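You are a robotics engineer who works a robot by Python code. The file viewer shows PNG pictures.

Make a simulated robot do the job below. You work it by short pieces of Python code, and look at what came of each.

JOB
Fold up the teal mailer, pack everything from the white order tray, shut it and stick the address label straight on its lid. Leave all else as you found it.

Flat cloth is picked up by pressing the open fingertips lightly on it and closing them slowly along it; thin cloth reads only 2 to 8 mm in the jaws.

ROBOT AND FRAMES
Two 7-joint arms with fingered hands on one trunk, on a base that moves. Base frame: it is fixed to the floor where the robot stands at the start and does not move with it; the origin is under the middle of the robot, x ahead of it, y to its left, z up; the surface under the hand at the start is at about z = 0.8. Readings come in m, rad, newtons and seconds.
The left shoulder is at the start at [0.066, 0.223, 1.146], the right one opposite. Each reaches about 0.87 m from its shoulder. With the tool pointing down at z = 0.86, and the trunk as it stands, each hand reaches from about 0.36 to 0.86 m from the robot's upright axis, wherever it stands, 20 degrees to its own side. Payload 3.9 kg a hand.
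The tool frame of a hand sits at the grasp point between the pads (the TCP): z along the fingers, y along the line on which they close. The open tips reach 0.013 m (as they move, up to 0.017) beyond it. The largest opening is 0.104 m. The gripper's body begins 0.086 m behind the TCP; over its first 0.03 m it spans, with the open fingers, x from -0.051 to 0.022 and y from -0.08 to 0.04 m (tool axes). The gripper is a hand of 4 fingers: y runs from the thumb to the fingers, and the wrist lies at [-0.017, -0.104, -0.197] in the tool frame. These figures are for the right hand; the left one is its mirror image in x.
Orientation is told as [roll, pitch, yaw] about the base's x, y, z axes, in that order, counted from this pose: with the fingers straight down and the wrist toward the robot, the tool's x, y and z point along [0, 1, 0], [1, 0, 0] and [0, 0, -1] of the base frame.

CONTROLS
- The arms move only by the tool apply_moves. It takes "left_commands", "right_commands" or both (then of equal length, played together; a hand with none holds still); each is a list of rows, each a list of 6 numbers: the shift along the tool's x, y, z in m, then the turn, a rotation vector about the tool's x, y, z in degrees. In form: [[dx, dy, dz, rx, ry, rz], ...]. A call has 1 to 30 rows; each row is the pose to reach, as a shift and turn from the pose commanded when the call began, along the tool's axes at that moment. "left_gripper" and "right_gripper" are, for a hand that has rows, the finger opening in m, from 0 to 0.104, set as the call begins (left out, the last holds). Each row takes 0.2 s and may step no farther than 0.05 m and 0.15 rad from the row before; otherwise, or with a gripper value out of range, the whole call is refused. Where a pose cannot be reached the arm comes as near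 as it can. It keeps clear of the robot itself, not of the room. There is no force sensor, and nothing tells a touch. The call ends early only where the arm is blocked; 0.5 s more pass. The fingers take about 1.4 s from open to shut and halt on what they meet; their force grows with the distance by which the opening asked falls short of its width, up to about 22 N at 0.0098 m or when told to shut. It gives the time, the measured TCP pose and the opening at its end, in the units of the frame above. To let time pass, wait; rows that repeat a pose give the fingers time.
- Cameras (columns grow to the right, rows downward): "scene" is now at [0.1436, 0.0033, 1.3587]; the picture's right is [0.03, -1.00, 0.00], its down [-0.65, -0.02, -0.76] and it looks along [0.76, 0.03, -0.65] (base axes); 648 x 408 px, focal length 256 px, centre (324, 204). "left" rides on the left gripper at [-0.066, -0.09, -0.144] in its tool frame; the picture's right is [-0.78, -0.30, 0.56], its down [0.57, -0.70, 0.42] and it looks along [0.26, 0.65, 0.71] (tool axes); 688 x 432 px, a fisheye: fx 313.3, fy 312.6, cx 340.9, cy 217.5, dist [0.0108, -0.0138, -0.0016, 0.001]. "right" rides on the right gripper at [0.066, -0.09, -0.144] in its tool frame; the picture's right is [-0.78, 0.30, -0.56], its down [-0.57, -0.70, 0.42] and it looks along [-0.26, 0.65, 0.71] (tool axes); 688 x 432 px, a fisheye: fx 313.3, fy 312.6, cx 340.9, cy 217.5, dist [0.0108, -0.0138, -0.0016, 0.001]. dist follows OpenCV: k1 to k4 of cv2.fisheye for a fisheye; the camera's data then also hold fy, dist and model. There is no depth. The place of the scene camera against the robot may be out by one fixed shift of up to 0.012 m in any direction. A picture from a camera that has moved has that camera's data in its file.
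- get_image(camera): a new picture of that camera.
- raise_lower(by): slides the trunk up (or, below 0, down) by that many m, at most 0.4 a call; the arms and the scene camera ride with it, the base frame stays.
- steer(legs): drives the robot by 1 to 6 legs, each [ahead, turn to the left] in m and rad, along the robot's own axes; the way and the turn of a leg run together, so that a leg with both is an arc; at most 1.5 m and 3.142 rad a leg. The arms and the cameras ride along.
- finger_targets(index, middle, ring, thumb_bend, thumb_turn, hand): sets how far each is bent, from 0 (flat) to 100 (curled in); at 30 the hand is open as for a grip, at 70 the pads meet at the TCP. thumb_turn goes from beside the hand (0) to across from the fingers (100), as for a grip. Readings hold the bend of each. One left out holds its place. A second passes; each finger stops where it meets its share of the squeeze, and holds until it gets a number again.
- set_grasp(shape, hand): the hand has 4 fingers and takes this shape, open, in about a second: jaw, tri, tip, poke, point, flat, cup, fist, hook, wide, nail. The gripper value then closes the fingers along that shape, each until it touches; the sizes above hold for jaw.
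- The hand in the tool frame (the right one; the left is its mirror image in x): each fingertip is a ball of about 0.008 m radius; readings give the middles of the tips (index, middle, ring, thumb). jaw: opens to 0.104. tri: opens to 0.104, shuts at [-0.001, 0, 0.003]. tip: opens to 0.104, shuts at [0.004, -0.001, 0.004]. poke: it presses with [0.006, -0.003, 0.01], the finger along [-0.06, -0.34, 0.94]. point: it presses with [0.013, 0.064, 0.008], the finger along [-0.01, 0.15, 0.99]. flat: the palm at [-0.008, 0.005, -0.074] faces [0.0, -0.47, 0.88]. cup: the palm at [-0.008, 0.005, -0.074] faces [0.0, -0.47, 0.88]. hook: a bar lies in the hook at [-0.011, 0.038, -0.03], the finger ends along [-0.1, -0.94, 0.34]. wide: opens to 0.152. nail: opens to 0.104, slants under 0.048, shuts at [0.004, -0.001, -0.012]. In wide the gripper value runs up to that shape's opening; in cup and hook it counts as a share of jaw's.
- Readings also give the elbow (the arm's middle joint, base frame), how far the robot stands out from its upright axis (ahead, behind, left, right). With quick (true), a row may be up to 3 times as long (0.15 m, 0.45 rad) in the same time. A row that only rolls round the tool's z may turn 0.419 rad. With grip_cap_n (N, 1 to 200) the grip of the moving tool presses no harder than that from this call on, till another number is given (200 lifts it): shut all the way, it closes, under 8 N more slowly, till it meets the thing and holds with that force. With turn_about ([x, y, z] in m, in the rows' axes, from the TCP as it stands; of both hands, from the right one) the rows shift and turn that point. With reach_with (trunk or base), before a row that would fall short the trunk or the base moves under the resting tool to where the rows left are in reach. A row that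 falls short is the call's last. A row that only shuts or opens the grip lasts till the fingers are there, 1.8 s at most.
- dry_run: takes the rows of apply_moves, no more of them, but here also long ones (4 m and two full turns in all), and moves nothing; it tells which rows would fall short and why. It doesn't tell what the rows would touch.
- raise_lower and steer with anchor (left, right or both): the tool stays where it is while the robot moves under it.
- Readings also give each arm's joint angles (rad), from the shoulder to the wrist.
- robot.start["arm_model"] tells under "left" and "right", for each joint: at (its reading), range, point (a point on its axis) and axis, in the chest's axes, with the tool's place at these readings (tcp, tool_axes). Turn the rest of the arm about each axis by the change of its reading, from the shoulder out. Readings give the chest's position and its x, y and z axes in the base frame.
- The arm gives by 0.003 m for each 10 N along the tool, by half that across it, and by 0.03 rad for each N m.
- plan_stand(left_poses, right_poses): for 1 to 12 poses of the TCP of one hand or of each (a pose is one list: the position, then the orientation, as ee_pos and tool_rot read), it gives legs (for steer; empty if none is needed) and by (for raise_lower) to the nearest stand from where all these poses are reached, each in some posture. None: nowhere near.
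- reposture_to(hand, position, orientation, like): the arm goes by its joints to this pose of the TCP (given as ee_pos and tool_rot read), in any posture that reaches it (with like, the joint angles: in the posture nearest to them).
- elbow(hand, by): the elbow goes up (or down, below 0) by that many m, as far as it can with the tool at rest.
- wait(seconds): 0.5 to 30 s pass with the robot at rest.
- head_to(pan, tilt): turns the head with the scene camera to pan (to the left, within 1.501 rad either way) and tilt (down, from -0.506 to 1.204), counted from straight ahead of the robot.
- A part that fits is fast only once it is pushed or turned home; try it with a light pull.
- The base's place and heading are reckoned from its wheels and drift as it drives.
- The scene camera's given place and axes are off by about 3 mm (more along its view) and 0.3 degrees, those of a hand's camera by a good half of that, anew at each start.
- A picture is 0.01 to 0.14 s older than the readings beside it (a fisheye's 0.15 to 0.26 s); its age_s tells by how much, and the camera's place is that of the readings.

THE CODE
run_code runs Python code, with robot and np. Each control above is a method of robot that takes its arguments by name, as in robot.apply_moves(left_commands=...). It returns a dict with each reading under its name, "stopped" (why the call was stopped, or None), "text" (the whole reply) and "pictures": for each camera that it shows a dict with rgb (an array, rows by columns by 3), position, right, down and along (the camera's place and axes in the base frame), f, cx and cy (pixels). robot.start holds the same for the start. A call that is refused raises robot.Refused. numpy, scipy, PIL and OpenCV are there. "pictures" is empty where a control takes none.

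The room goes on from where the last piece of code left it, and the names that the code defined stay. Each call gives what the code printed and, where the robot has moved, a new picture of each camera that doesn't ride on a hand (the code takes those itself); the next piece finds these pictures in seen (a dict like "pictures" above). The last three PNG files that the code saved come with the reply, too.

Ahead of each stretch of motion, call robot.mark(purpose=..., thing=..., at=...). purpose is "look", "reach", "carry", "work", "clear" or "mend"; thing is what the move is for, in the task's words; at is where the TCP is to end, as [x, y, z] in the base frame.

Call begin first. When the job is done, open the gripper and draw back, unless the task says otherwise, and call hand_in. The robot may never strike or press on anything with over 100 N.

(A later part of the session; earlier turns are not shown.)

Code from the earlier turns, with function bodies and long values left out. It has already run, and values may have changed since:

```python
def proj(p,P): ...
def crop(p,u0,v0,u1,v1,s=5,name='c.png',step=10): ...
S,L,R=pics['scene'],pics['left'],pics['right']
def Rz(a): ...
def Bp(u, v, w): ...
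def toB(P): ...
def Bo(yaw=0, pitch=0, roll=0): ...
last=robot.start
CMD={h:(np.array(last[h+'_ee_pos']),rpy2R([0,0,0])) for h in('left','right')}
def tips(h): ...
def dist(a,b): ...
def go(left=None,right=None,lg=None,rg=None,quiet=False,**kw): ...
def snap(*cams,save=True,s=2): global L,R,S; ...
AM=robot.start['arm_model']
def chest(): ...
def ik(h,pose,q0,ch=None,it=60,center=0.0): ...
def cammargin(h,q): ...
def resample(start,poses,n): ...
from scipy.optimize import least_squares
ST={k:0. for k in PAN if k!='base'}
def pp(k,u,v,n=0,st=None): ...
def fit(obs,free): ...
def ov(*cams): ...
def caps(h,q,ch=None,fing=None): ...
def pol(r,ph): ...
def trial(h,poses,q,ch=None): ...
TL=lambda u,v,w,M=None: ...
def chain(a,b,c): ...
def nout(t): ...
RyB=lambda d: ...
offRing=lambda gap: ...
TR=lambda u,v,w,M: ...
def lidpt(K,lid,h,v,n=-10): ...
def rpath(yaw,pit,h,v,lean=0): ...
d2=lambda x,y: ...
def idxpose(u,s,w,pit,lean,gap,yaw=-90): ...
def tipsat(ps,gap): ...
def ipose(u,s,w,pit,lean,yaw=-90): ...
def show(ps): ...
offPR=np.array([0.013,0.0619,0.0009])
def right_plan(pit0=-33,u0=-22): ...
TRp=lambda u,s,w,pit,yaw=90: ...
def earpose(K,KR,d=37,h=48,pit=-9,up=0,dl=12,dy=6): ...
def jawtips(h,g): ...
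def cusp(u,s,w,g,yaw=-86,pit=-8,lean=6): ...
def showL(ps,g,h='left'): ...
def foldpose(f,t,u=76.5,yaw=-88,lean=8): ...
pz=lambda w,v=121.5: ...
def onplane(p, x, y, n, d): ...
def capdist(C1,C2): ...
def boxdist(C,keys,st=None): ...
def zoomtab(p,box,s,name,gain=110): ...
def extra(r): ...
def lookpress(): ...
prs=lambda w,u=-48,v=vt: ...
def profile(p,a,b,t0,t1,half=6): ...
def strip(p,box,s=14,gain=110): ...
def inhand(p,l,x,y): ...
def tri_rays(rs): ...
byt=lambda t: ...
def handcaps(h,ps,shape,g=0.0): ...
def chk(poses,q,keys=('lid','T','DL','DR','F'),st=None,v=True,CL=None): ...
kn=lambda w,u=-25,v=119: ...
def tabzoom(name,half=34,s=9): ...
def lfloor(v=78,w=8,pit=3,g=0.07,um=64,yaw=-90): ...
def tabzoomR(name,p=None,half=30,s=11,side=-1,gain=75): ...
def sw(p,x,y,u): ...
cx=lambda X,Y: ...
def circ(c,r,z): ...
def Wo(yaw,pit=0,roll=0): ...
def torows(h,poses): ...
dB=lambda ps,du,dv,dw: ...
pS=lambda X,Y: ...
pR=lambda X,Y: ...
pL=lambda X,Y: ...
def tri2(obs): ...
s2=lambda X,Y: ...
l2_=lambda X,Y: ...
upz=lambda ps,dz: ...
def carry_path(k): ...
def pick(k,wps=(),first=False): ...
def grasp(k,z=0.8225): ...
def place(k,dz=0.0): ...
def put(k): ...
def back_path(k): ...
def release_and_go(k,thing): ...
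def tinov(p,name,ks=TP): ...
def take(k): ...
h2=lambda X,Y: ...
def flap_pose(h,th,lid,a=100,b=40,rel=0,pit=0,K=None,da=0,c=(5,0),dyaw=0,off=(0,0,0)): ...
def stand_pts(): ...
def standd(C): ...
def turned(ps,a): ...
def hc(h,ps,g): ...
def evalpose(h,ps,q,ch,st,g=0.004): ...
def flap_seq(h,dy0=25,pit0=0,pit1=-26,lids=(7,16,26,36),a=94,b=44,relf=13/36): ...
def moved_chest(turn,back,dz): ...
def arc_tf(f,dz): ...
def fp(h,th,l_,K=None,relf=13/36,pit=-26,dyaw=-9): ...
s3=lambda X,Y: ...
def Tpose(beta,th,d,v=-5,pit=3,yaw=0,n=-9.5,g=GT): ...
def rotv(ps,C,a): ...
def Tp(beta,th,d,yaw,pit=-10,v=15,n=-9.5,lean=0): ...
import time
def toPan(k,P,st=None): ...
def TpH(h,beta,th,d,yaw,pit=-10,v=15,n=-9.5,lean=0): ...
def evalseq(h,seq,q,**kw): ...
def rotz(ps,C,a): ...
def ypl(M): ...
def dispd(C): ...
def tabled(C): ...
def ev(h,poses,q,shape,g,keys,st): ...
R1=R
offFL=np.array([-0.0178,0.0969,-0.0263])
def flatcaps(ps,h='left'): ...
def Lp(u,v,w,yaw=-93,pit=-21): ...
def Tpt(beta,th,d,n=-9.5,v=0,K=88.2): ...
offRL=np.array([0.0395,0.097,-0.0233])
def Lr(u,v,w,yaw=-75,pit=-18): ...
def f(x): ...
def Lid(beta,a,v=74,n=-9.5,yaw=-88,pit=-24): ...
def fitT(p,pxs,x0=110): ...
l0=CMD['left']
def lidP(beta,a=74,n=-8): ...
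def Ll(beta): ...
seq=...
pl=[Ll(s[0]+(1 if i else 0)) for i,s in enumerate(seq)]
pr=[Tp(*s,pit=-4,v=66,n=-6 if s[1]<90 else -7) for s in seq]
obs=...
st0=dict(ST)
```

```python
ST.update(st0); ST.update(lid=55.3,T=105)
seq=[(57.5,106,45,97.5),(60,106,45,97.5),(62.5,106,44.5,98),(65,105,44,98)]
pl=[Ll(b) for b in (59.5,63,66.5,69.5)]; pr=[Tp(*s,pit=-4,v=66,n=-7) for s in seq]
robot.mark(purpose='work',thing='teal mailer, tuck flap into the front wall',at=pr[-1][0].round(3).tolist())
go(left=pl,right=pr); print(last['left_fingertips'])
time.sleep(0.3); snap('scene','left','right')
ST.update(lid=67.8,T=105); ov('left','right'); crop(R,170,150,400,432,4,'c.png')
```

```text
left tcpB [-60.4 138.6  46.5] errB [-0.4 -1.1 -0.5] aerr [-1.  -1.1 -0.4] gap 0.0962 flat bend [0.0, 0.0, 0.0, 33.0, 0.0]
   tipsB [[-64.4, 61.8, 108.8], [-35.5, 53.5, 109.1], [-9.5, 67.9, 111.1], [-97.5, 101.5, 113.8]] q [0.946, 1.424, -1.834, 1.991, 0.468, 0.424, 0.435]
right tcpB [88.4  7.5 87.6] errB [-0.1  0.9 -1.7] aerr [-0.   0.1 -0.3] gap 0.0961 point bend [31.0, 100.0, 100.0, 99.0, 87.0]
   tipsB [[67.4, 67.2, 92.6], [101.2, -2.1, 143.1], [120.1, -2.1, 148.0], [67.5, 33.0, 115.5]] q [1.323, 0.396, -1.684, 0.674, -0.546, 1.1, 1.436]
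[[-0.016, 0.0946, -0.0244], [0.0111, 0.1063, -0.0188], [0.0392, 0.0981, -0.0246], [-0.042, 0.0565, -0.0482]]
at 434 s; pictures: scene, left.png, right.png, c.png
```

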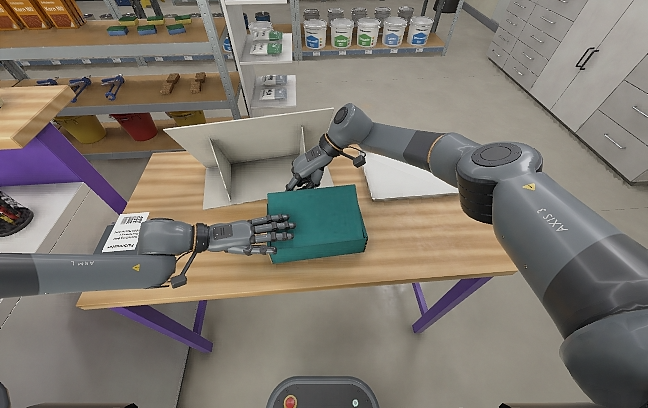

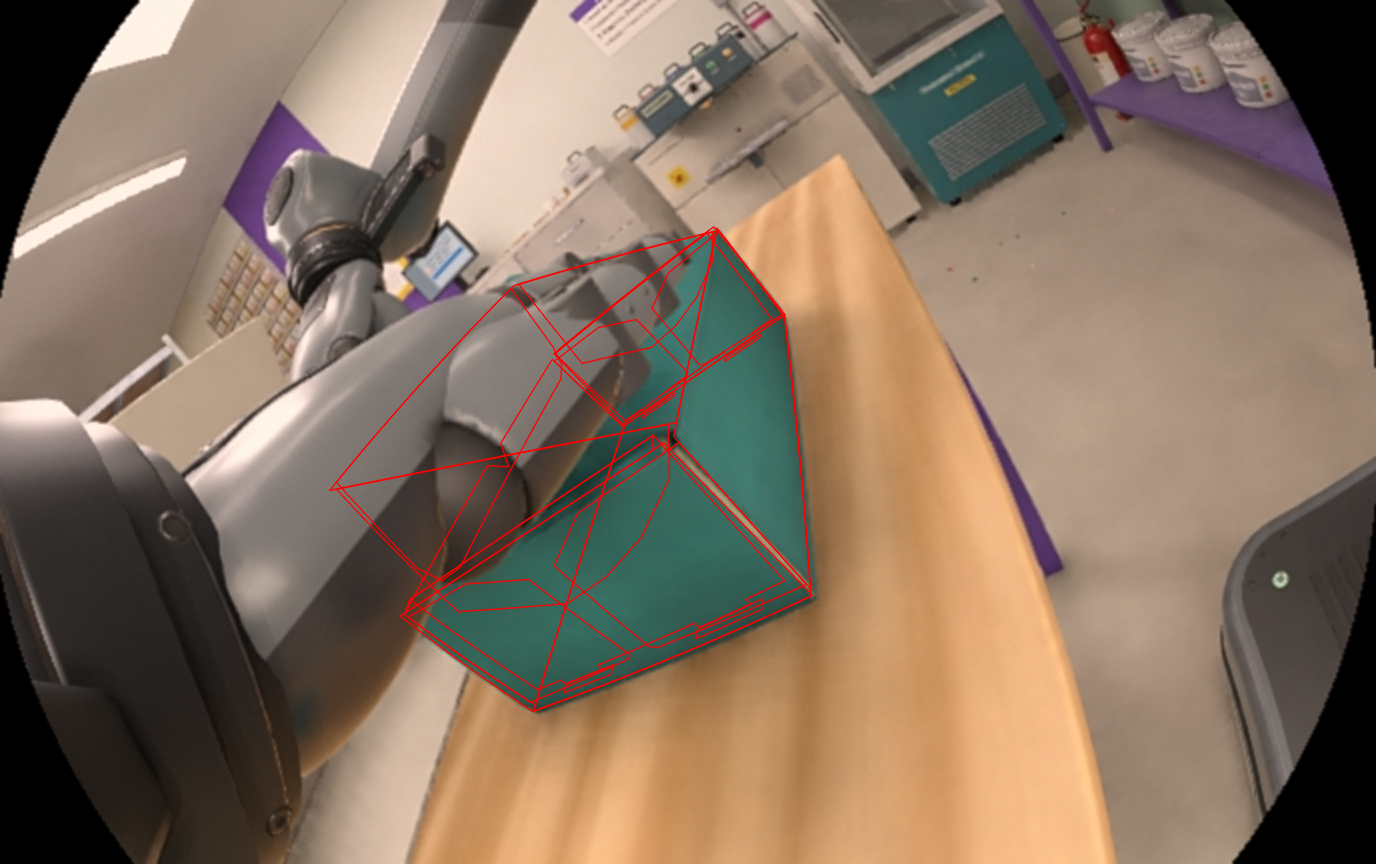

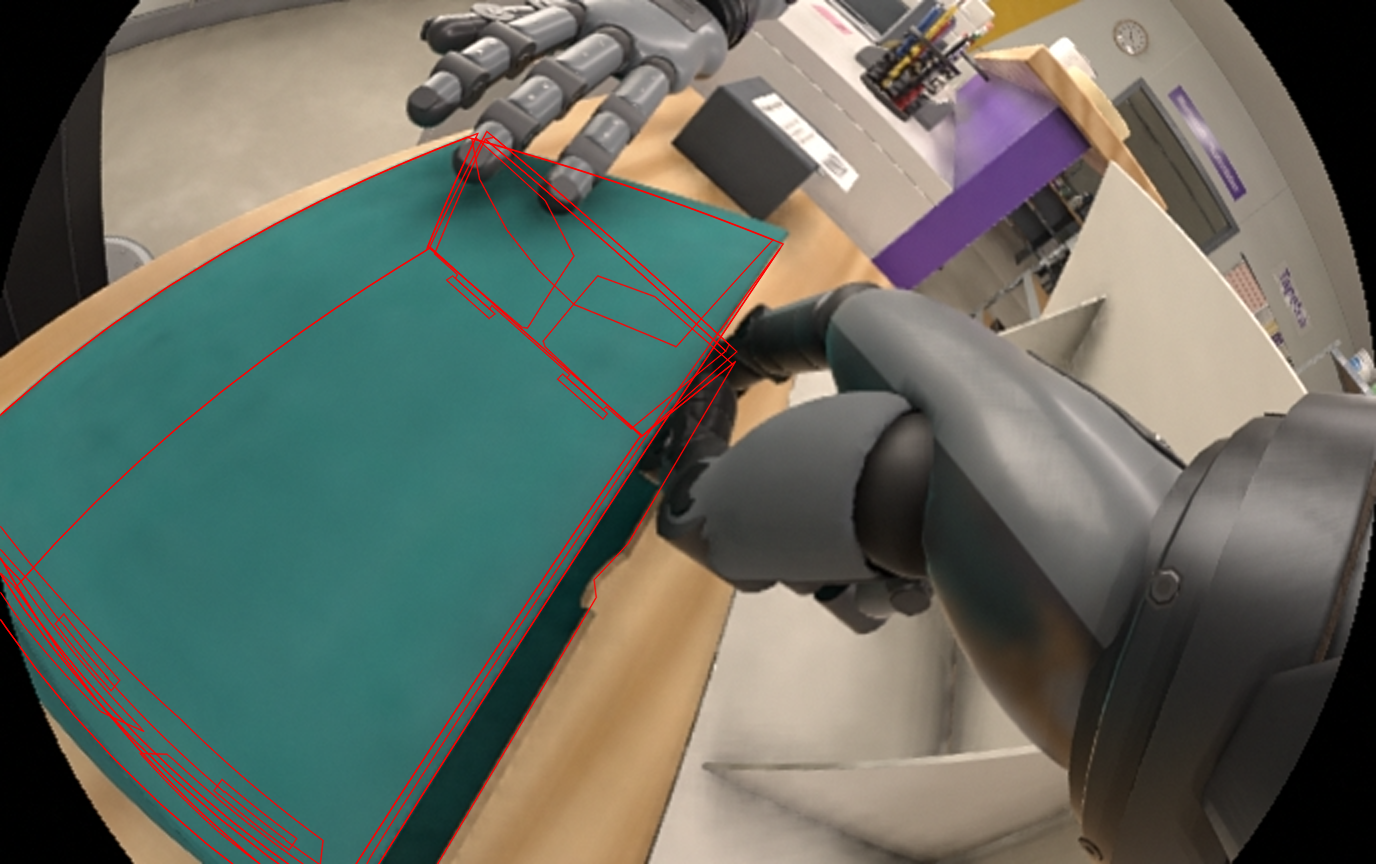

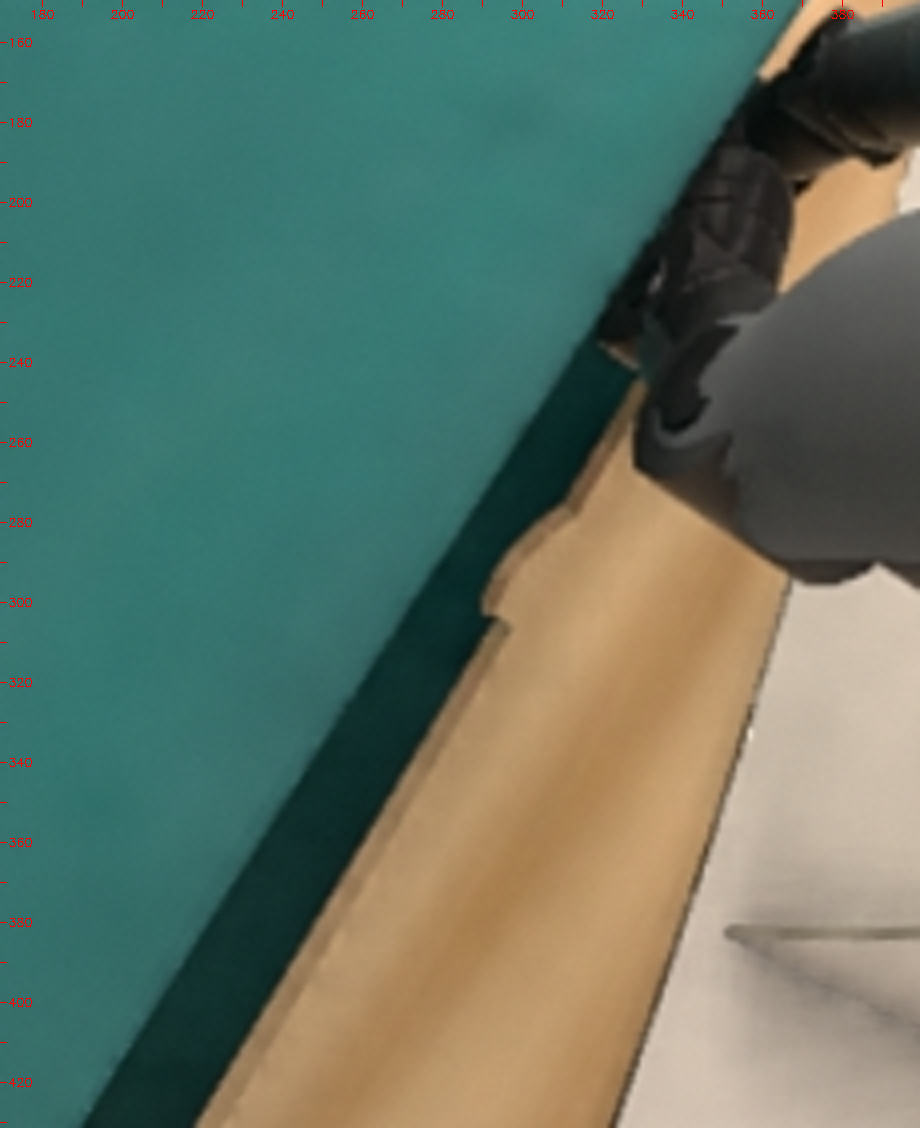

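```python
tipL0=l0[0]+l0[1]@offRL
def Ll2(beta,lean): return dB(rotv(l0,tipL0,lean),*(lidP(beta)-lidP(39.7)))
pl=[Ll2(72,0),Ll2(74,0.5),Ll2(75,1),Ll2(76,1.5),Ll2(79,2.5),Ll2(82,3.5),Ll2(85,4.5),Ll2(88,5.5),Ll2(91,6),Ll2(94,6)]
r0=CMD['right']; tipR=r0[0]+r0[1]@offPR
c1=dB(r0,7,0,0); c2=dB(rotz(r0,tipR,-3),17,0,6); c3=dB(rotz(r0,tipR,-8),19,-15,36); c4=dB(rotz(r0,tipR,-22),12,-130,80)
pr=[r0,r0,c1,c2,c3]+resample(c3,[c4],4)
q=np.array(last['right_joint angles'])
for ps in pr[2:]:
    o,q=trial('right',[ps],q); A={**handcaps('right',ps,'point'),**caps('right',q)}
    print(boxdist(A,['lid','T','F'],{**ST,'lid':72,'T':96}),standd(A),o.round(2)[0])
print(toB(pl[-1][0]+pl[-1][1]@offRL).round(1),toB(pl[-1][0]+pl[-1][1]@offFL).round(1))
o,q=trial('left',pl,np.array(last['left_joint angles'])); print(o.min(0).round(2),dispd(caps('left',q)))
robot.mark(purpose='work',thing='teal mailer, shut the lid',at=pl[-1][0].round(3).tolist())
go(left=pl,right=pr); print(last['left_fingertips'])
time.sleep(0.3); snap('scene','left','right')
ST.update(lid=91.8,T=88); ov('left','right')
```

```text
(3, 'dI', 'T') (44, 'wrist') [10.46  0.    0.55  0.59]
(13, 'dI', 'T') (42, 'wrist') [14.    0.    0.57  0.6 ]
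(21, 'dI', 'T') (54, 'wrist') [24.95  0.    0.79  0.83]
(24, 'dI', 'T') (73, 'wrist') [29.72  0.    0.91  0.96]
(29, 'dI', 'T') (78, 'palmR') [33.44  0.    0.92  1.07]
(37, 'dI', 'T') (81, 'palmR') [36.4   0.    0.92  1.15]
(46, 'dI', 'T') (91, 'palmR') [38.74  0.    0.92  1.23]
[ 0.5 68.6 77.1] [-55.6  60.   85.7]
[3.29 0.   0.53 1.87] (97, 'wrist')
left tcpB [-58.1 139.1  23.4] errB [ 0.  -0.6  1.2] aerr [-1.  -0.7  0.1] gap 0.0962 flat bend [0.0, 0.0, 1.0, 33.0, 0.0]
   tipsB [[-54.7, 62.2, 85.7], [-25.9, 54.1, 82.7], [-1.0, 69.4, 78.9], [-87.3, 101.7, 94.3]] q [1.018, 1.335, -1.939, 1.878, 0.473, 0.49, 0.55]
right tcpB [  74.6 -127.2  167.2] errB [-2.1 -0.  -2.1] aerr [ 0.1 -0.1 -0. ] gap 0.0961 point bend [30.0, 100.0, 100.0, 99.0, 87.0]
   tipsB [[77.3, -63.0, 172.2], [82.7, -140.9, 222.7], [100.3, -147.9, 227.7], [64.5, -95.7, 195.1]] q [1.382, 0.974, -1.669, 1.239, -0.588, 0.88, 1.74]
[[-0.016, 0.0946, -0.0244], [0.0111, 0.1063, -0.0188], [0.0385, 0.096, -0.0222], [-0.042, 0.0565, -0.0482]]
at 437 s; pictures: scene, scene.png, left.png, right.png
```

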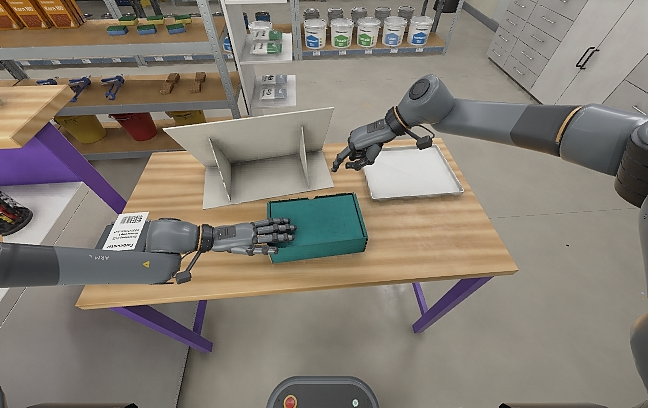

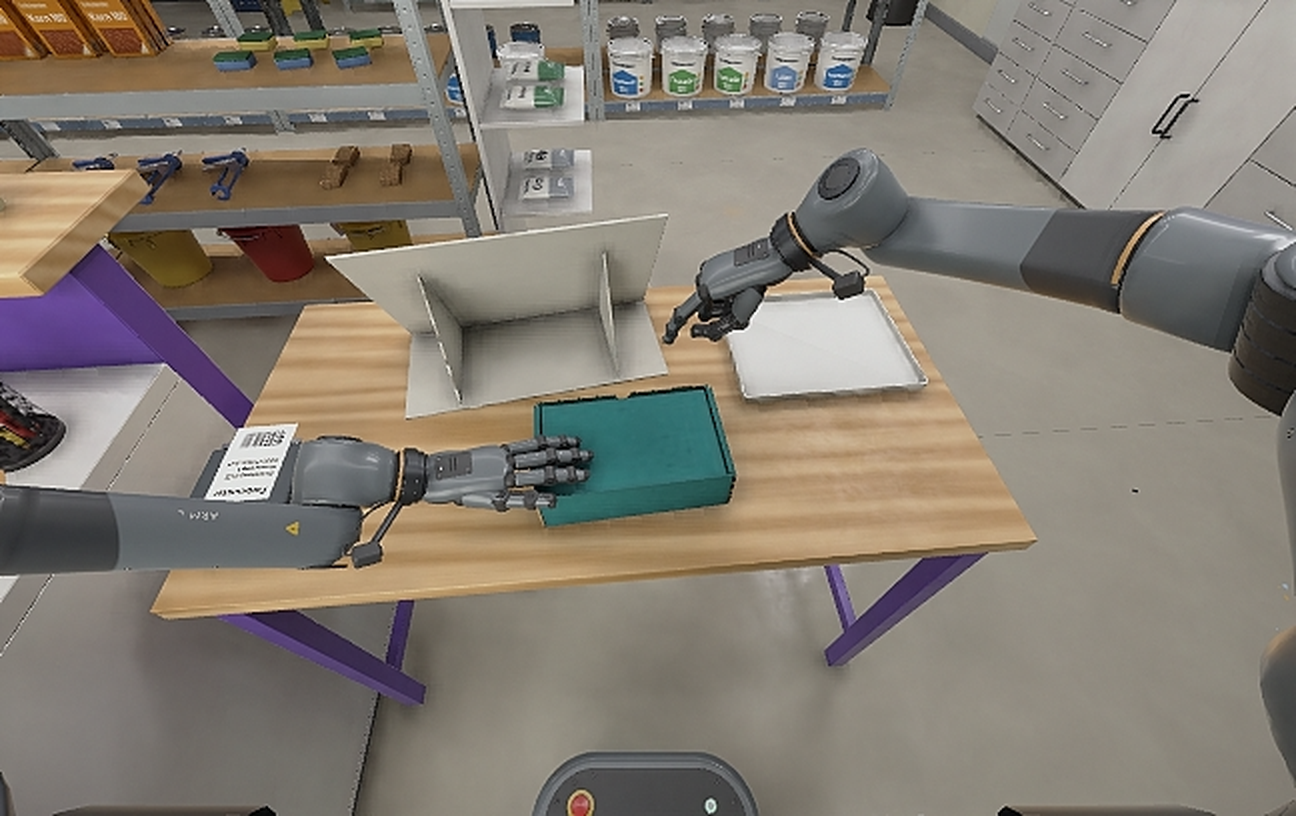

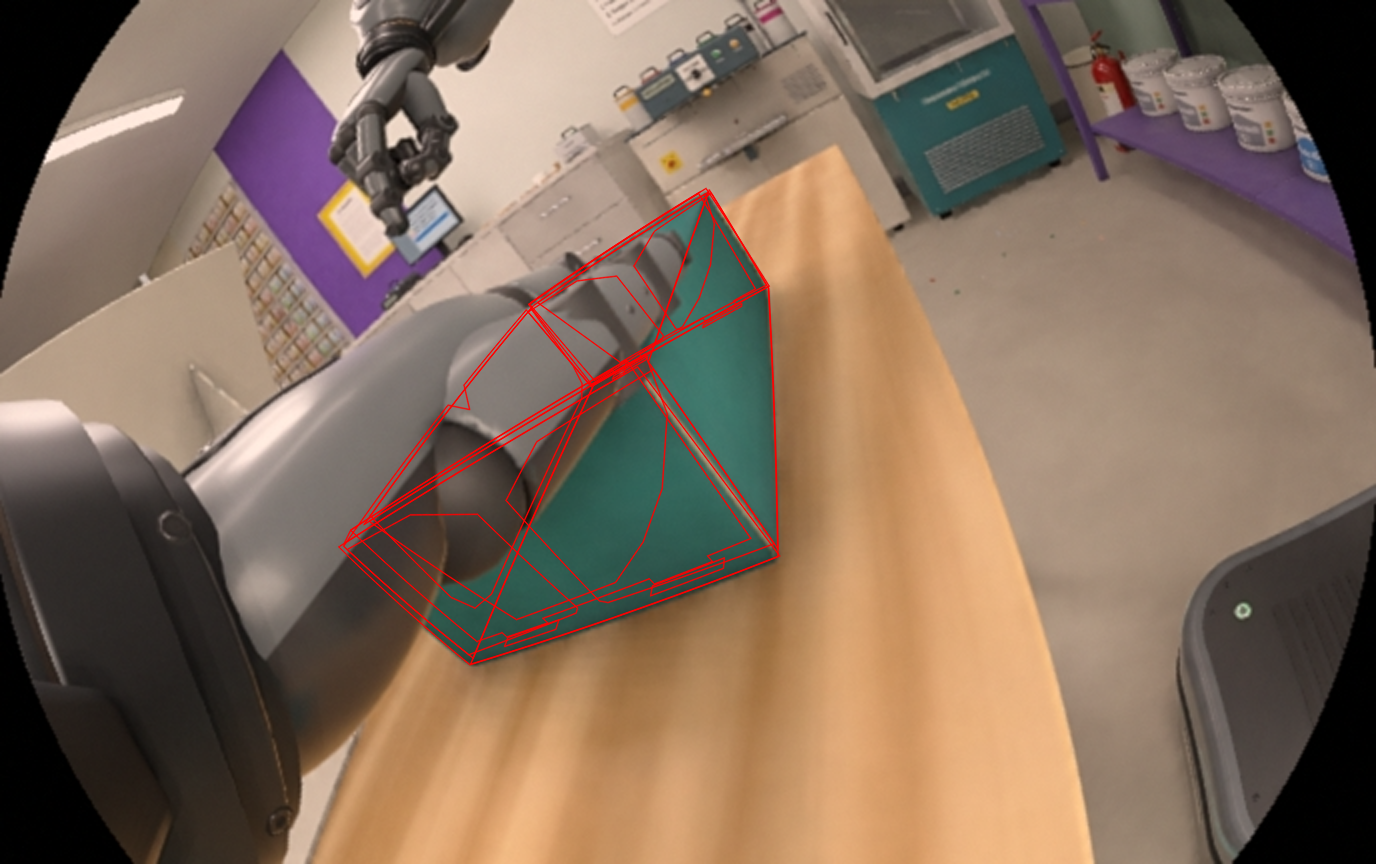

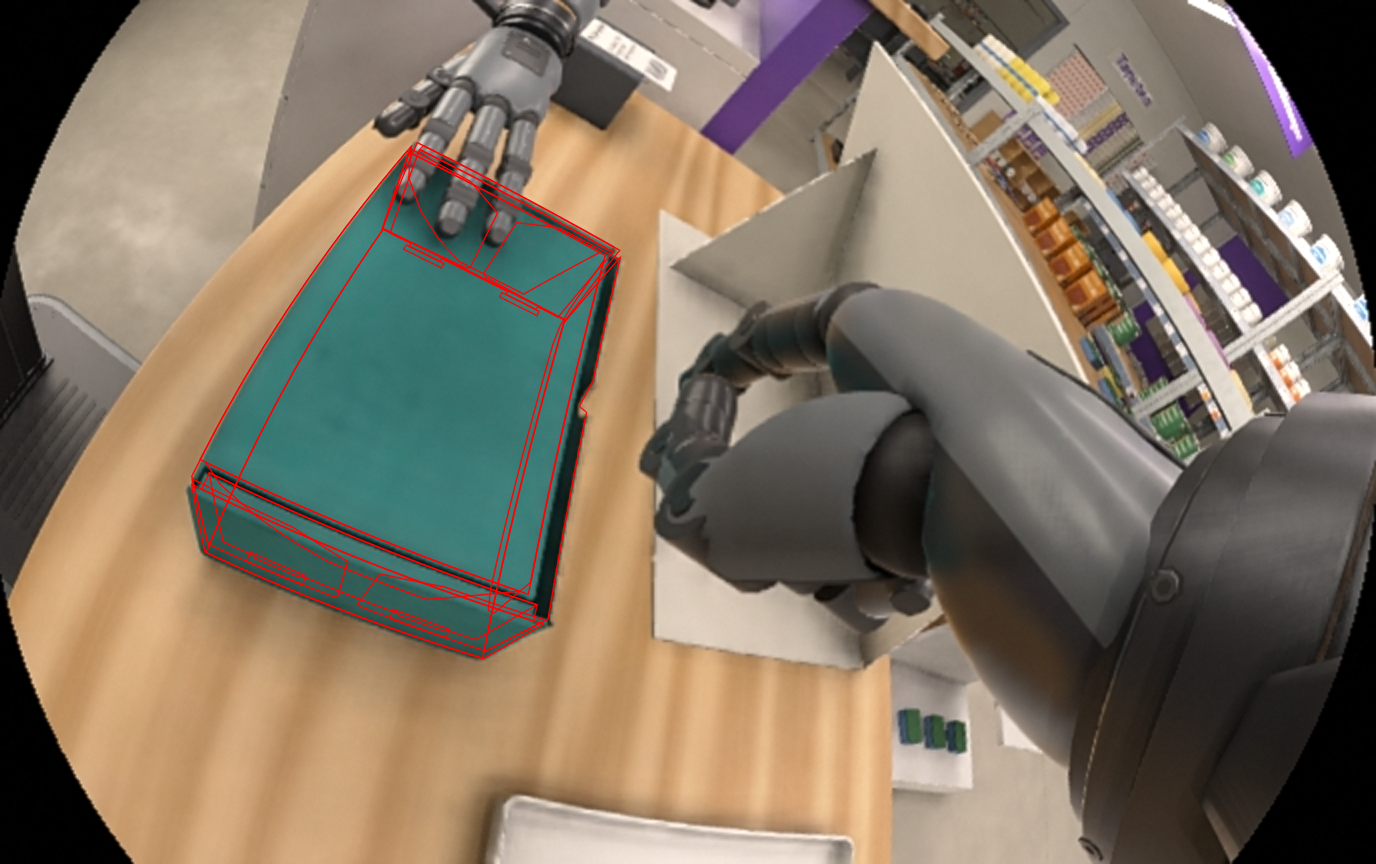

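```python
Rshut=R; Sshut=S
crop(R,80,60,330,340,4,'c.png'); crop(R,260,0,360,80,12,'c2.png'); crop(S,80,200,180,285,12,'c3.png')
```

```text
at 437 s; pictures: c.png, c2.png, c3.png
```

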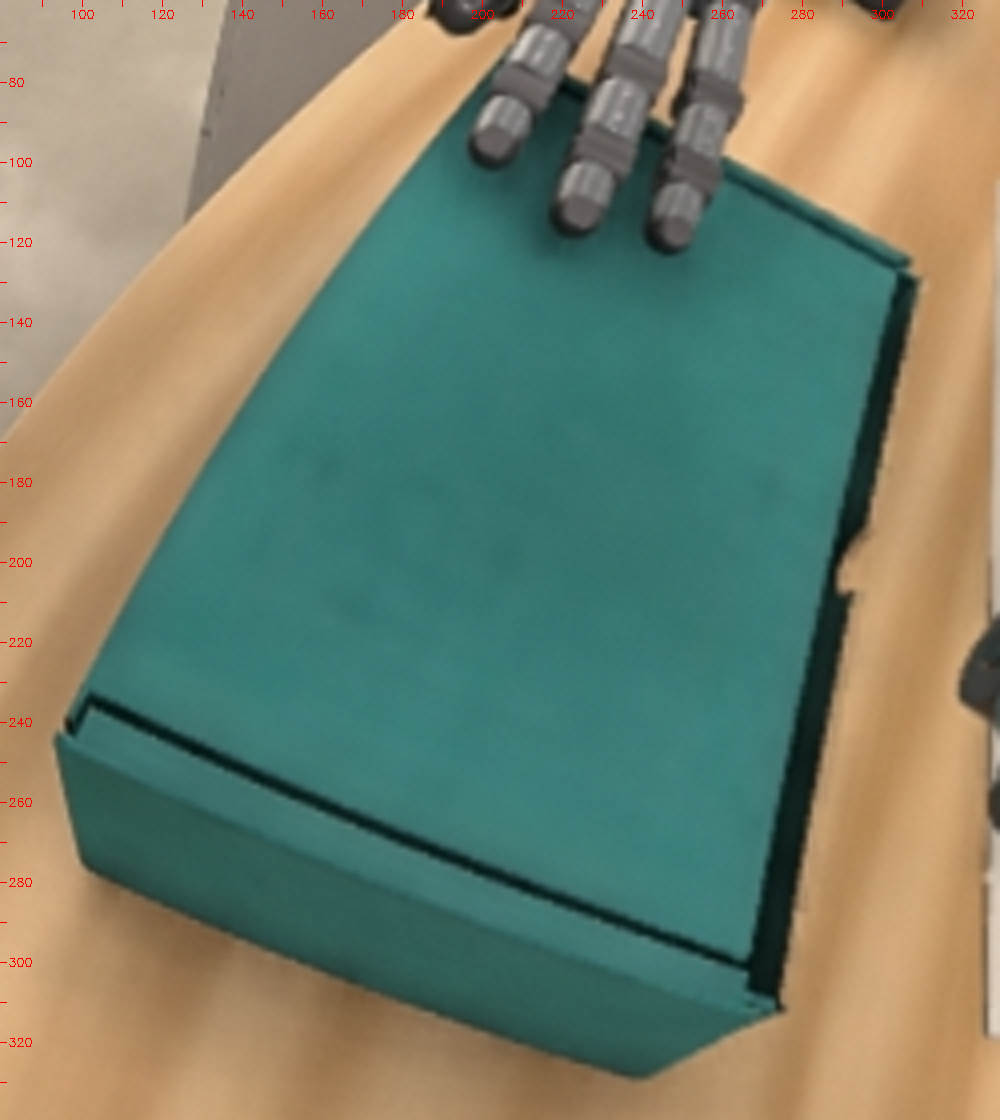

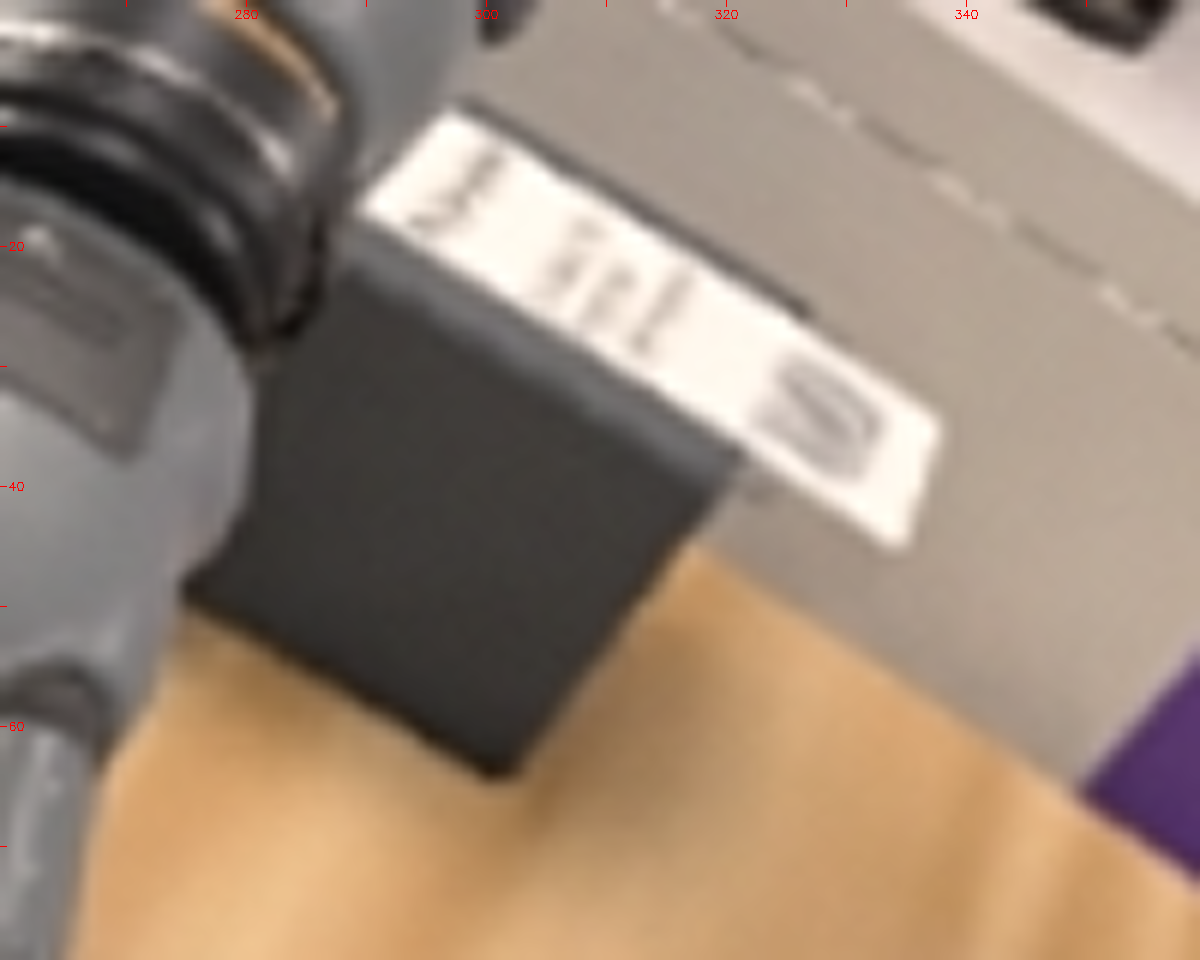

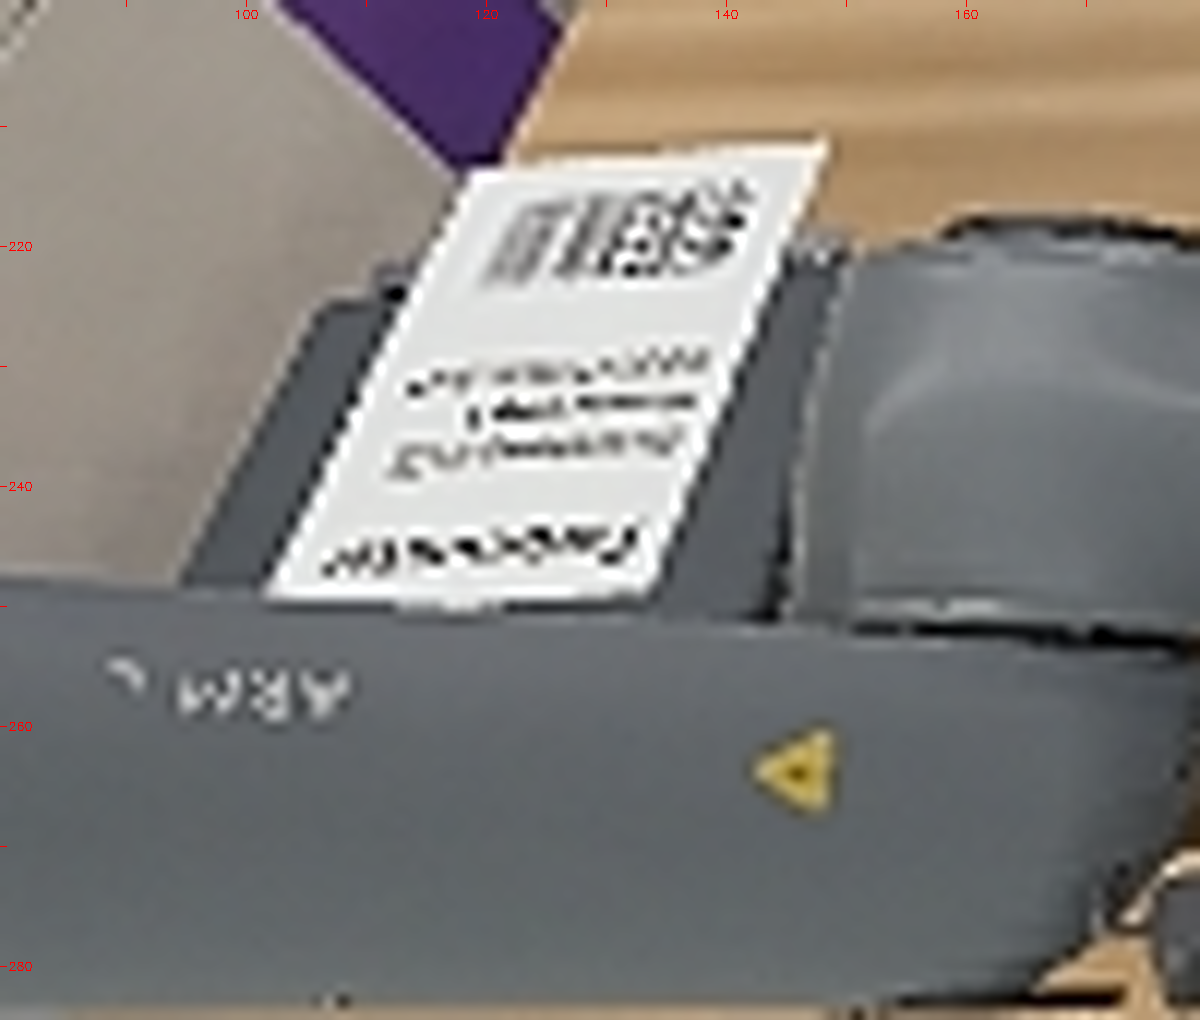

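```python
crop(R1,175,30,275,120,12,'c.png')
pics={k:v for k,v in globals().items() if isinstance(v,dict) and 'rgb' in v and 'along' in v}
for k,p in pics.items():
    uv=proj(p,np.array([0.58,0.29,0.88])); print(k,np.round(p['position'],2),uv.round(),round(float(np.linalg.norm(np.array(p['position'])-[0.58,0.29,0.88])),2))
```

```text
S [ 0.26 -0.24  1.43] [135. 221.] 0.83
L [0.44 0.05 0.93] [ 29. 661.] 0.28
R [ 0.68 -0.38  1.11] [325.  34.] 0.71
S0 [0.14 0.   1.36] [217. 231.] 0.71
R0 [ 0.43 -0.08  1.22] [25. 90.] 0.52
R3 [ 0.59 -0.21  1.3 ] [ 7. 89.] 0.66
Rprev [ 0.66 -0.14  1.  ] [-57. -31.] 0.45
Ra [ 0.48 -0.39  0.99] [404.  58.] 0.7
La [0.6  0.06 0.99] [730. 686.] 0.25
L1 [0.57 0.07 1.01] [477. 831.] 0.26
R1 [ 0.53 -0.31  1.17] [247.  71.] 0.66
L2 [0.52 0.13 0.93] [196. 823.] 0.18
Rb [ 0.54 -0.19  1.07] [449. 104.] 0.52
pC [ 0.55 -0.17  1.08] [480.  85.] 0.5
L_before [0.59 0.06 0.98] [732. 703.] 0.25
TRAYPIC [ 0.24 -0.23  1.49] [185. 209.] 0.87
P0 [ 0.24 -0.23  1.49] [185. 209.] 0.87
Rg [ 0.72 -0.4   0.97] [ 142. -123.] 0.71
Rbrush [ 0.76 -0.58  1.01] [ 124. -116.] 0.9
Sbrush [ 0.35 -0.2   1.49] [171. 242.] 0.82
Rb2 [ 0.89 -0.49  1.  ] [-192.   27.] 0.85
Rshut [ 0.68 -0.38  1.11] [325.  34.] 0.71
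Sshut [ 0.26 -0.24  1.43] [135. 221.] 0.83
at 437 s; pictures: c.png
```

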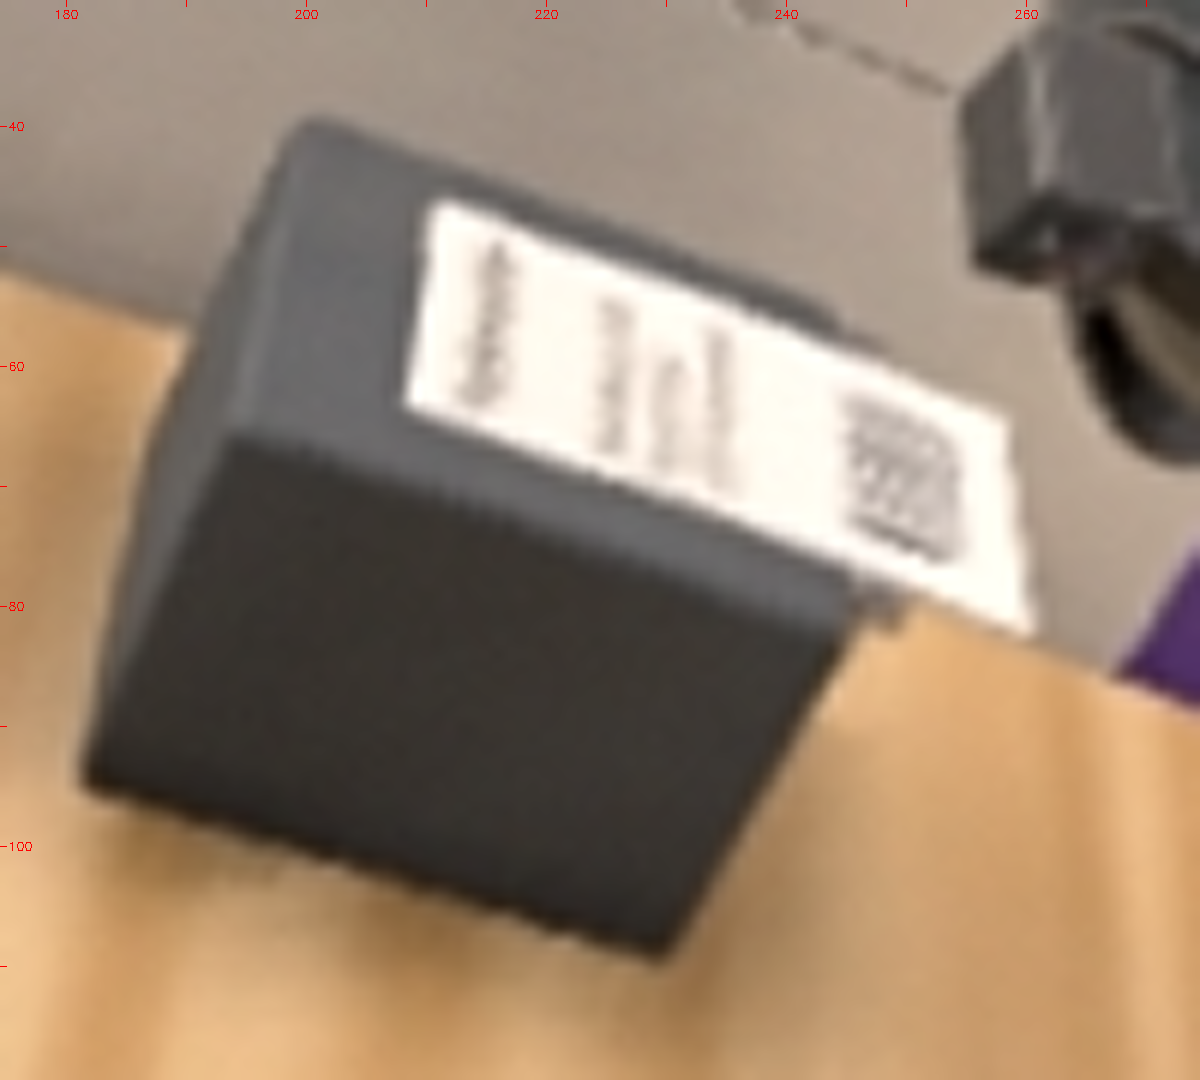

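```python
def dmodel(x):
    cx,cy,a,Ld,Wd,zt,Ll_,Wl,oh,zl,lv=x
    T=lambda s,t,z: np.array([cx,cy,0])+Rz(a)@np.array([s,t,0])+[0,0,z]   # origin: middle of the dispenser's far edge
    return dict(lnl=T(oh-Ll_,lv+Wl/2,zl),lnr=T(oh-Ll_,lv-Wl/2,zl),lfr=T(oh,lv-Wl/2,zl),lfl=T(oh,lv+Wl/2,zl),
      tnl=T(-Ld,Wd/2,zt),tnr=T(-Ld,-Wd/2,zt),tfr=T(0,-Wd/2,zt),tfl=T(0,Wd/2,zt),bnr=T(-Ld,-Wd/2,0.801),bfr=T(0,-Wd/2,0.801))
ob=[(R1,'lnl',(210.5,45.7)),(R1,'lnr',(208.2,63.3)),(R1,'lfr',(260.8,82.3)),(R1,'lfl',(258.2,64.3)),(R1,'tnl',(200,38.8)),(R1,'tnr',(193.3,66)),(R1,'tfr',(245.5,83)),(R1,'bnr',(181,95)),(R1,'bfr',(230,110)),(R1,'tfl',(244.5,55)),
(Rshut,'lnl',(297,8.3)),(Rshut,'lnr',(289,16.8)),(Rshut,'lfr',(334.7,45.3)),(Rshut,'lfl',(338.2,34.5)),(Rshut,'tfr',(319,41)),(Rshut,'bfr',(301.5,64.8)),(Rshut,'tfl',(327,24.5)),
(Sshut,'lfl',(118.6,213.6)),(Sshut,'lfr',(148.5,211)),(Sshut,'tfl',(105.5,224.7))]
def f(x):
    m=dmodel(x); return np.concatenate([proj(p,m[k])-np.array(px) for p,k,px in ob]+[[(x[9]-x[5]-0.001)*300,x[10]*300]])
r=least_squares(f,[0.58,0.3,11,0.12,0.11,0.875,0.12,0.075,0.03,0.878,0],x_scale=[.01,.01,5,.01,.01,.01,.01,.01,.01,.01,.01]); DX=r.x
print(dict(zip('cx cy a Ld Wd zt Ll Wl oh zl lv'.split(),DX.round(4))),np.abs(r.fun[:-2]).reshape(-1,2).max(1).round(1))
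print({k:v.round(3).tolist() for k,v in dmodel(DX).items()})
print(AM['left']['range'],AM['right']['range'])
```

```text
{'cx': np.float64(0.573), 'cy': np.float64(0.3057), 'a': np.float64(11.8868), 'Ld': np.float64(0.1076), 'Wd': np.float64(0.1173), 'zt': np.float64(0.875), 'Ll': np.float64(0.1153), 'Wl': np.float64(0.0778), 'oh': np.float64(0.0333), 'zl': np.float64(0.8783), 'lv': np.float64(-0.0021)} [0.3 0.4 0.2 0.1 0.5 1.2 0.4 0.7 0.5 0.6 0.5 0.1 0.2 0.4 0.8 1.4 1.3 0.5
 0.5 0.8]
{'lnl': [0.485, 0.325, 0.878], 'lnr': [0.501, 0.249, 0.878], 'lfr': [0.614, 0.272, 0.878], 'lfl': [0.598, 0.349, 0.878], 'tnl': [0.456, 0.341, 0.875], 'tnr': [0.48, 0.226, 0.875], 'tfr': [0.585, 0.248, 0.875], 'tfl': [0.561, 0.363, 0.875], 'bnr': [0.48, 0.226, 0.801], 'bfr': [0.585, 0.248, 0.801]}
[[-1.15192, 2.96706], [-0.40143, 2.56563], [-2.56563, 2.56563], [0.03491, 2.51327], [-2.86234, 2.86234], [-2.00713, 2.00713], [-3.00197, 3.00197]] [[-1.15192, 2.96706], [-0.40143, 2.56563], [-2.56563, 2.56563], [0.03491, 2.51327], [-2.86234, 2.86234], [-2.00713, 2.00713], [-3.00197, 3.00197]]
at 437 s; pictures: none, as the robot has not moved
```

```python
def DL_(s,t,z): return np.array([DX[0],DX[1],0])+Rz(DX[2])@np.array([s,t+DX[10]*1000,0])/1000+[0,0,0.877+z/1000]
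rng=np.random.default_rng(0)
def multi(h,ps,ch=None,n=40):
    rg=np.array(AM[h]['range']); res=[]
    for i in range(n):
        q0=np.array(last[h+'_joint angles'])+rng.normal(0,0.9,7)*(i>0); q0=np.clip(q0,rg[:,0]+.05,rg[:,1]-.05)
        q,e,el=ik(h,ps,q0,ch,it=80)
        if e<1e-3: res.append((min(cammargin(h,q),25)/25+min(np.min(np.minimum(q-rg[:,0],rg[:,1]-q)),0.4)/0.4,cammargin(h,q),q,el))
    res.sort(key=lambda r:-r[0]); return res
cp,cM=chest()
def chs(turn=0,fwd=0,dz=0): return (cp+Rz(turn)@cM[:,0]*fwd+[0,0,dz],Rz(turn)@cM)
opts={'L far +60':('left',(DL_(19,0,0),Wo(12,60))),'L far +45':('left',(DL_(19,0,0),Wo(12,45))),
 'R side -65':('right',(DL_(18,-26,0),Wo(102,-65))),'R side -55':('right',(DL_(18,-26,0),Wo(102,-55))),'R side -65 y90':('right',(DL_(18,-26,0),Wo(90,-65))),'R edge pinch':('right',(DL_(20,0,3),Wo(102,0)))}
for name,(h,ps) in opts.items():
    for c in [(0,0,0),(0,0,0.15),(30,0,0),(30,0.1,0),(45,0.12,0),(45,0.12,0.15)]:
        r=multi(h,ps,chs(*c),14)
        print(name,c,len(r),(round(r[0][1]),r[0][2].round(2).tolist(),r[0][3].round(2).tolist()) if r else None)
```

```text
L far +60 (0, 0, 0) 0 None
L far +60 (0, 0, 0.15) 0 None
L far +60 (30, 0, 0) 0 None
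L far +60 (30, 0.1, 0) 0 None
L far +60 (45, 0.12, 0) 0 None
L far +60 (45, 0.12, 0.15) 0 None
L far +45 (0, 0, 0) 11 (48, [0.84, 0.4, 1.08, 0.88, 2.57, 1.79, 2.39], [0.39, 0.1, 1.08])
L far +45 (0, 0, 0.15) 0 None
L far +45 (30, 0, 0) 0 None
L far +45 (30, 0.1, 0) 11 (79, [1.03, 0.37, -0.4, 0.61, -2.51, 1.68, 2.88], [0.33, 0.22, 1.12])
L far +45 (45, 0.12, 0) 0 None
L far +45 (45, 0.12, 0.15) 0 None
R side -65 (0, 0, 0) 0 None
R side -65 (0, 0, 0.15) 0 None
R side -65 (30, 0, 0) 0 None
R side -65 (30, 0.1, 0) 12 (8, [0.54, 0.09, -0.85, 0.84, -0.14, 0.76, 0.61], [0.52, -0.23, 0.99])
R side -65 (45, 0.12, 0) 9 (11, [0.17, 0.34, -0.55, 1.26, -0.31, 0.69, 0.68], [0.53, -0.24, 0.96])
R side -65 (45, 0.12, 0.15) 0 None
R side -55 (0, 0, 0) 0 None
R side -55 (0, 0, 0.15) 0 None
R side -55 (30, 0, 0) 0 None
R side -55 (30, 0.1, 0) 10 (22, [0.47, 0.05, -0.62, 0.91, -0.73, 0.65, 0.98], [0.51, -0.23, 0.98])
R side -55 (45, 0.12, 0) 11 (25, [0.15, 0.37, -0.5, 1.34, -0.64, 0.55, 1.0], [0.53, -0.24, 0.96])
R side -55 (45, 0.12, 0.15) 11 (6, [0.35, 0.1, -0.41, 0.54, -0.49, 0.96, 0.57], [0.5, -0.15, 1.12])
R side -65 y90 (0, 0, 0) 0 None
R side -65 y90 (0, 0, 0.15) 0 None
R side -65 y90 (30, 0, 0) 0 None
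R side -65 y90 (30, 0.1, 0) 6 (3, [0.35, -0.01, -0.68, 1.0, -0.24, 0.57, 0.45], [0.47, -0.24, 0.97])
R side -65 y90 (45, 0.12, 0) 9 (16, [-0.0, -0.05, -0.16, 1.29, -0.88, 0.69, 0.81], [0.42, -0.21, 0.94])
R side -65 y90 (45, 0.12, 0.15) 6 (2, [0.37, 0.15, -0.88, 0.59, 0.39, 1.01, 0.12], [0.51, -0.16, 1.12])
R edge pinch (0, 0, 0) 0 None
R edge pinch (0, 0, 0.15) 0 None
R edge pinch (30, 0, 0) 0 None
R edge pinch (30, 0.1, 0) 12 (90, [1.51, 0.18, -1.94, 0.75, -0.63, 0.5, 2.39], [0.6, -0.11, 1.21])
R edge pinch (45, 0.12, 0) 12 (97, [1.58, 0.73, -2.08, 1.32, -0.76, 0.25, 2.6], [0.67, -0.07, 1.27])
R edge pinch (45, 0.12, 0.15) 14 (84, [1.16, 0.49, -1.93, 0.92, -0.61, 0.21, 2.2], [0.64, -0.07, 1.28])
at 437 s; pictures: none, as the robot has not moved
```

```python
opts={}
for y in (102,85,70,55):
    for p in (-65,-55): opts[f'L side y{y} p{p}']=('left',(DL_(21,-26,0),Wo(y,p)))
for name,(h,ps) in opts.items():
    for c in [(0,0,0),(0,0,-0.1)]:
        r=multi(h,ps,chs(*c),16)
        print(name,c,len(r),[(round(x[1]),x[2].round(2).tolist(),x[3].round(2).tolist()) for x in r[:1]])
for p in (-65,-55):
    r=multi('left',(Bp(-26,-45,110),Bo(0,p)),None,16); print('lay',p,len(r),[(round(x[1]),x[2].round(2).tolist(),x[3].round(2).tolist()) for x in r[:2]])
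```

```text
L side y102 p-65 (0, 0, 0) 6 [(83, [0.61, -0.28, 1.18, 0.88, -2.67, -1.35, 2.16], [0.34, -0.08, 1.0])]
L side y102 p-65 (0, 0, -0.1) 10 [(33, [1.56, 0.7, -2.4, 1.19, -2.14, 2.01, -0.67], [0.45, 0.1, 1.16])]
L side y102 p-55 (0, 0, 0) 5 [(71, [0.42, -0.14, 0.55, 0.95, -1.96, -1.43, 1.89], [0.31, -0.04, 0.98])]
L side y102 p-55 (0, 0, -0.1) 9 [(57, [0.42, -0.2, 0.53, 1.27, -1.95, -1.37, 1.6], [0.31, -0.06, 0.88])]
L side y85 p-65 (0, 0, 0) 6 [(74, [0.17, -0.2, 0.35, 1.48, 1.09, 1.12, -1.46], [0.25, -0.07, 0.96])]
L side y85 p-65 (0, 0, -0.1) 8 [(60, [0.1, 0.25, -0.06, 1.42, -1.54, -1.44, 1.67], [0.22, 0.05, 0.86])]
L side y85 p-55 (0, 0, 0) 12 [(29, [1.34, 0.82, -2.17, 1.33, -2.52, 1.85, -0.58], [0.42, 0.14, 1.21])]
L side y85 p-55 (0, 0, -0.1) 9 [(95, [0.12, -0.13, 0.25, 1.91, 1.57, 1.13, -2.01], [0.23, -0.05, 0.85])]
L side y70 p-65 (0, 0, 0) 15 [(79, [0.04, 0.59, -0.49, 1.29, -1.24, -1.49, 2.07], [0.19, 0.13, 0.99])]
L side y70 p-65 (0, 0, -0.1) 8 [(69, [-0.01, -0.19, 0.4, 1.63, -2.09, -0.74, 1.85], [0.2, -0.07, 0.85])]
L side y70 p-55 (0, 0, 0) 16 [(74, [0.01, 0.62, -0.46, 1.44, -1.06, -1.44, 1.94], [0.18, 0.13, 0.99])]
L side y70 p-55 (0, 0, -0.1) 14 [(80, [0.37, 1.24, -1.04, 1.84, -0.41, -1.83, 2.1], [0.23, 0.24, 1.03])]
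L side y55 p-65 (0, 0, 0) 14 [(57, [0.18, 1.08, -0.84, 1.76, 2.26, 1.6, -1.12], [0.21, 0.22, 1.08])]
L side y55 p-65 (0, 0, -0.1) 12 [(81, [-0.24, 0.65, -0.07, 2.07, 2.03, 1.11, -1.62], [0.11, 0.14, 0.9])]
L side y55 p-55 (0, 0, 0) 13 [(78, [-0.13, 0.75, -0.42, 1.54, -1.13, -1.18, 2.05], [0.14, 0.16, 1.01])]
L side y55 p-55 (0, 0, -0.1) 6 [(89, [0.52, 1.5, -1.36, 1.96, -0.44, -1.62, 2.33], [0.22, 0.26, 1.1])]
lay -65 15 [(73, [0.47, 0.36, -1.44, 1.51, -1.25, -1.6, 1.92], [0.31, 0.05, 0.99]), (81, [0.16, 0.29, -1.12, 1.88, 1.65, 1.32, -1.63], [0.23, 0.04, 0.95])]
lay -55 12 [(83, [0.44, 0.42, -1.24, 1.98, 2.08, 1.56, -1.68], [0.3, 0.07, 0.99]), (82, [0.5, 0.43, -1.28, 1.98, 2.12, 1.6, -1.66], [0.31, 0.07, 1.0])]
at 437 s; pictures: none, as the robot has not moved
```

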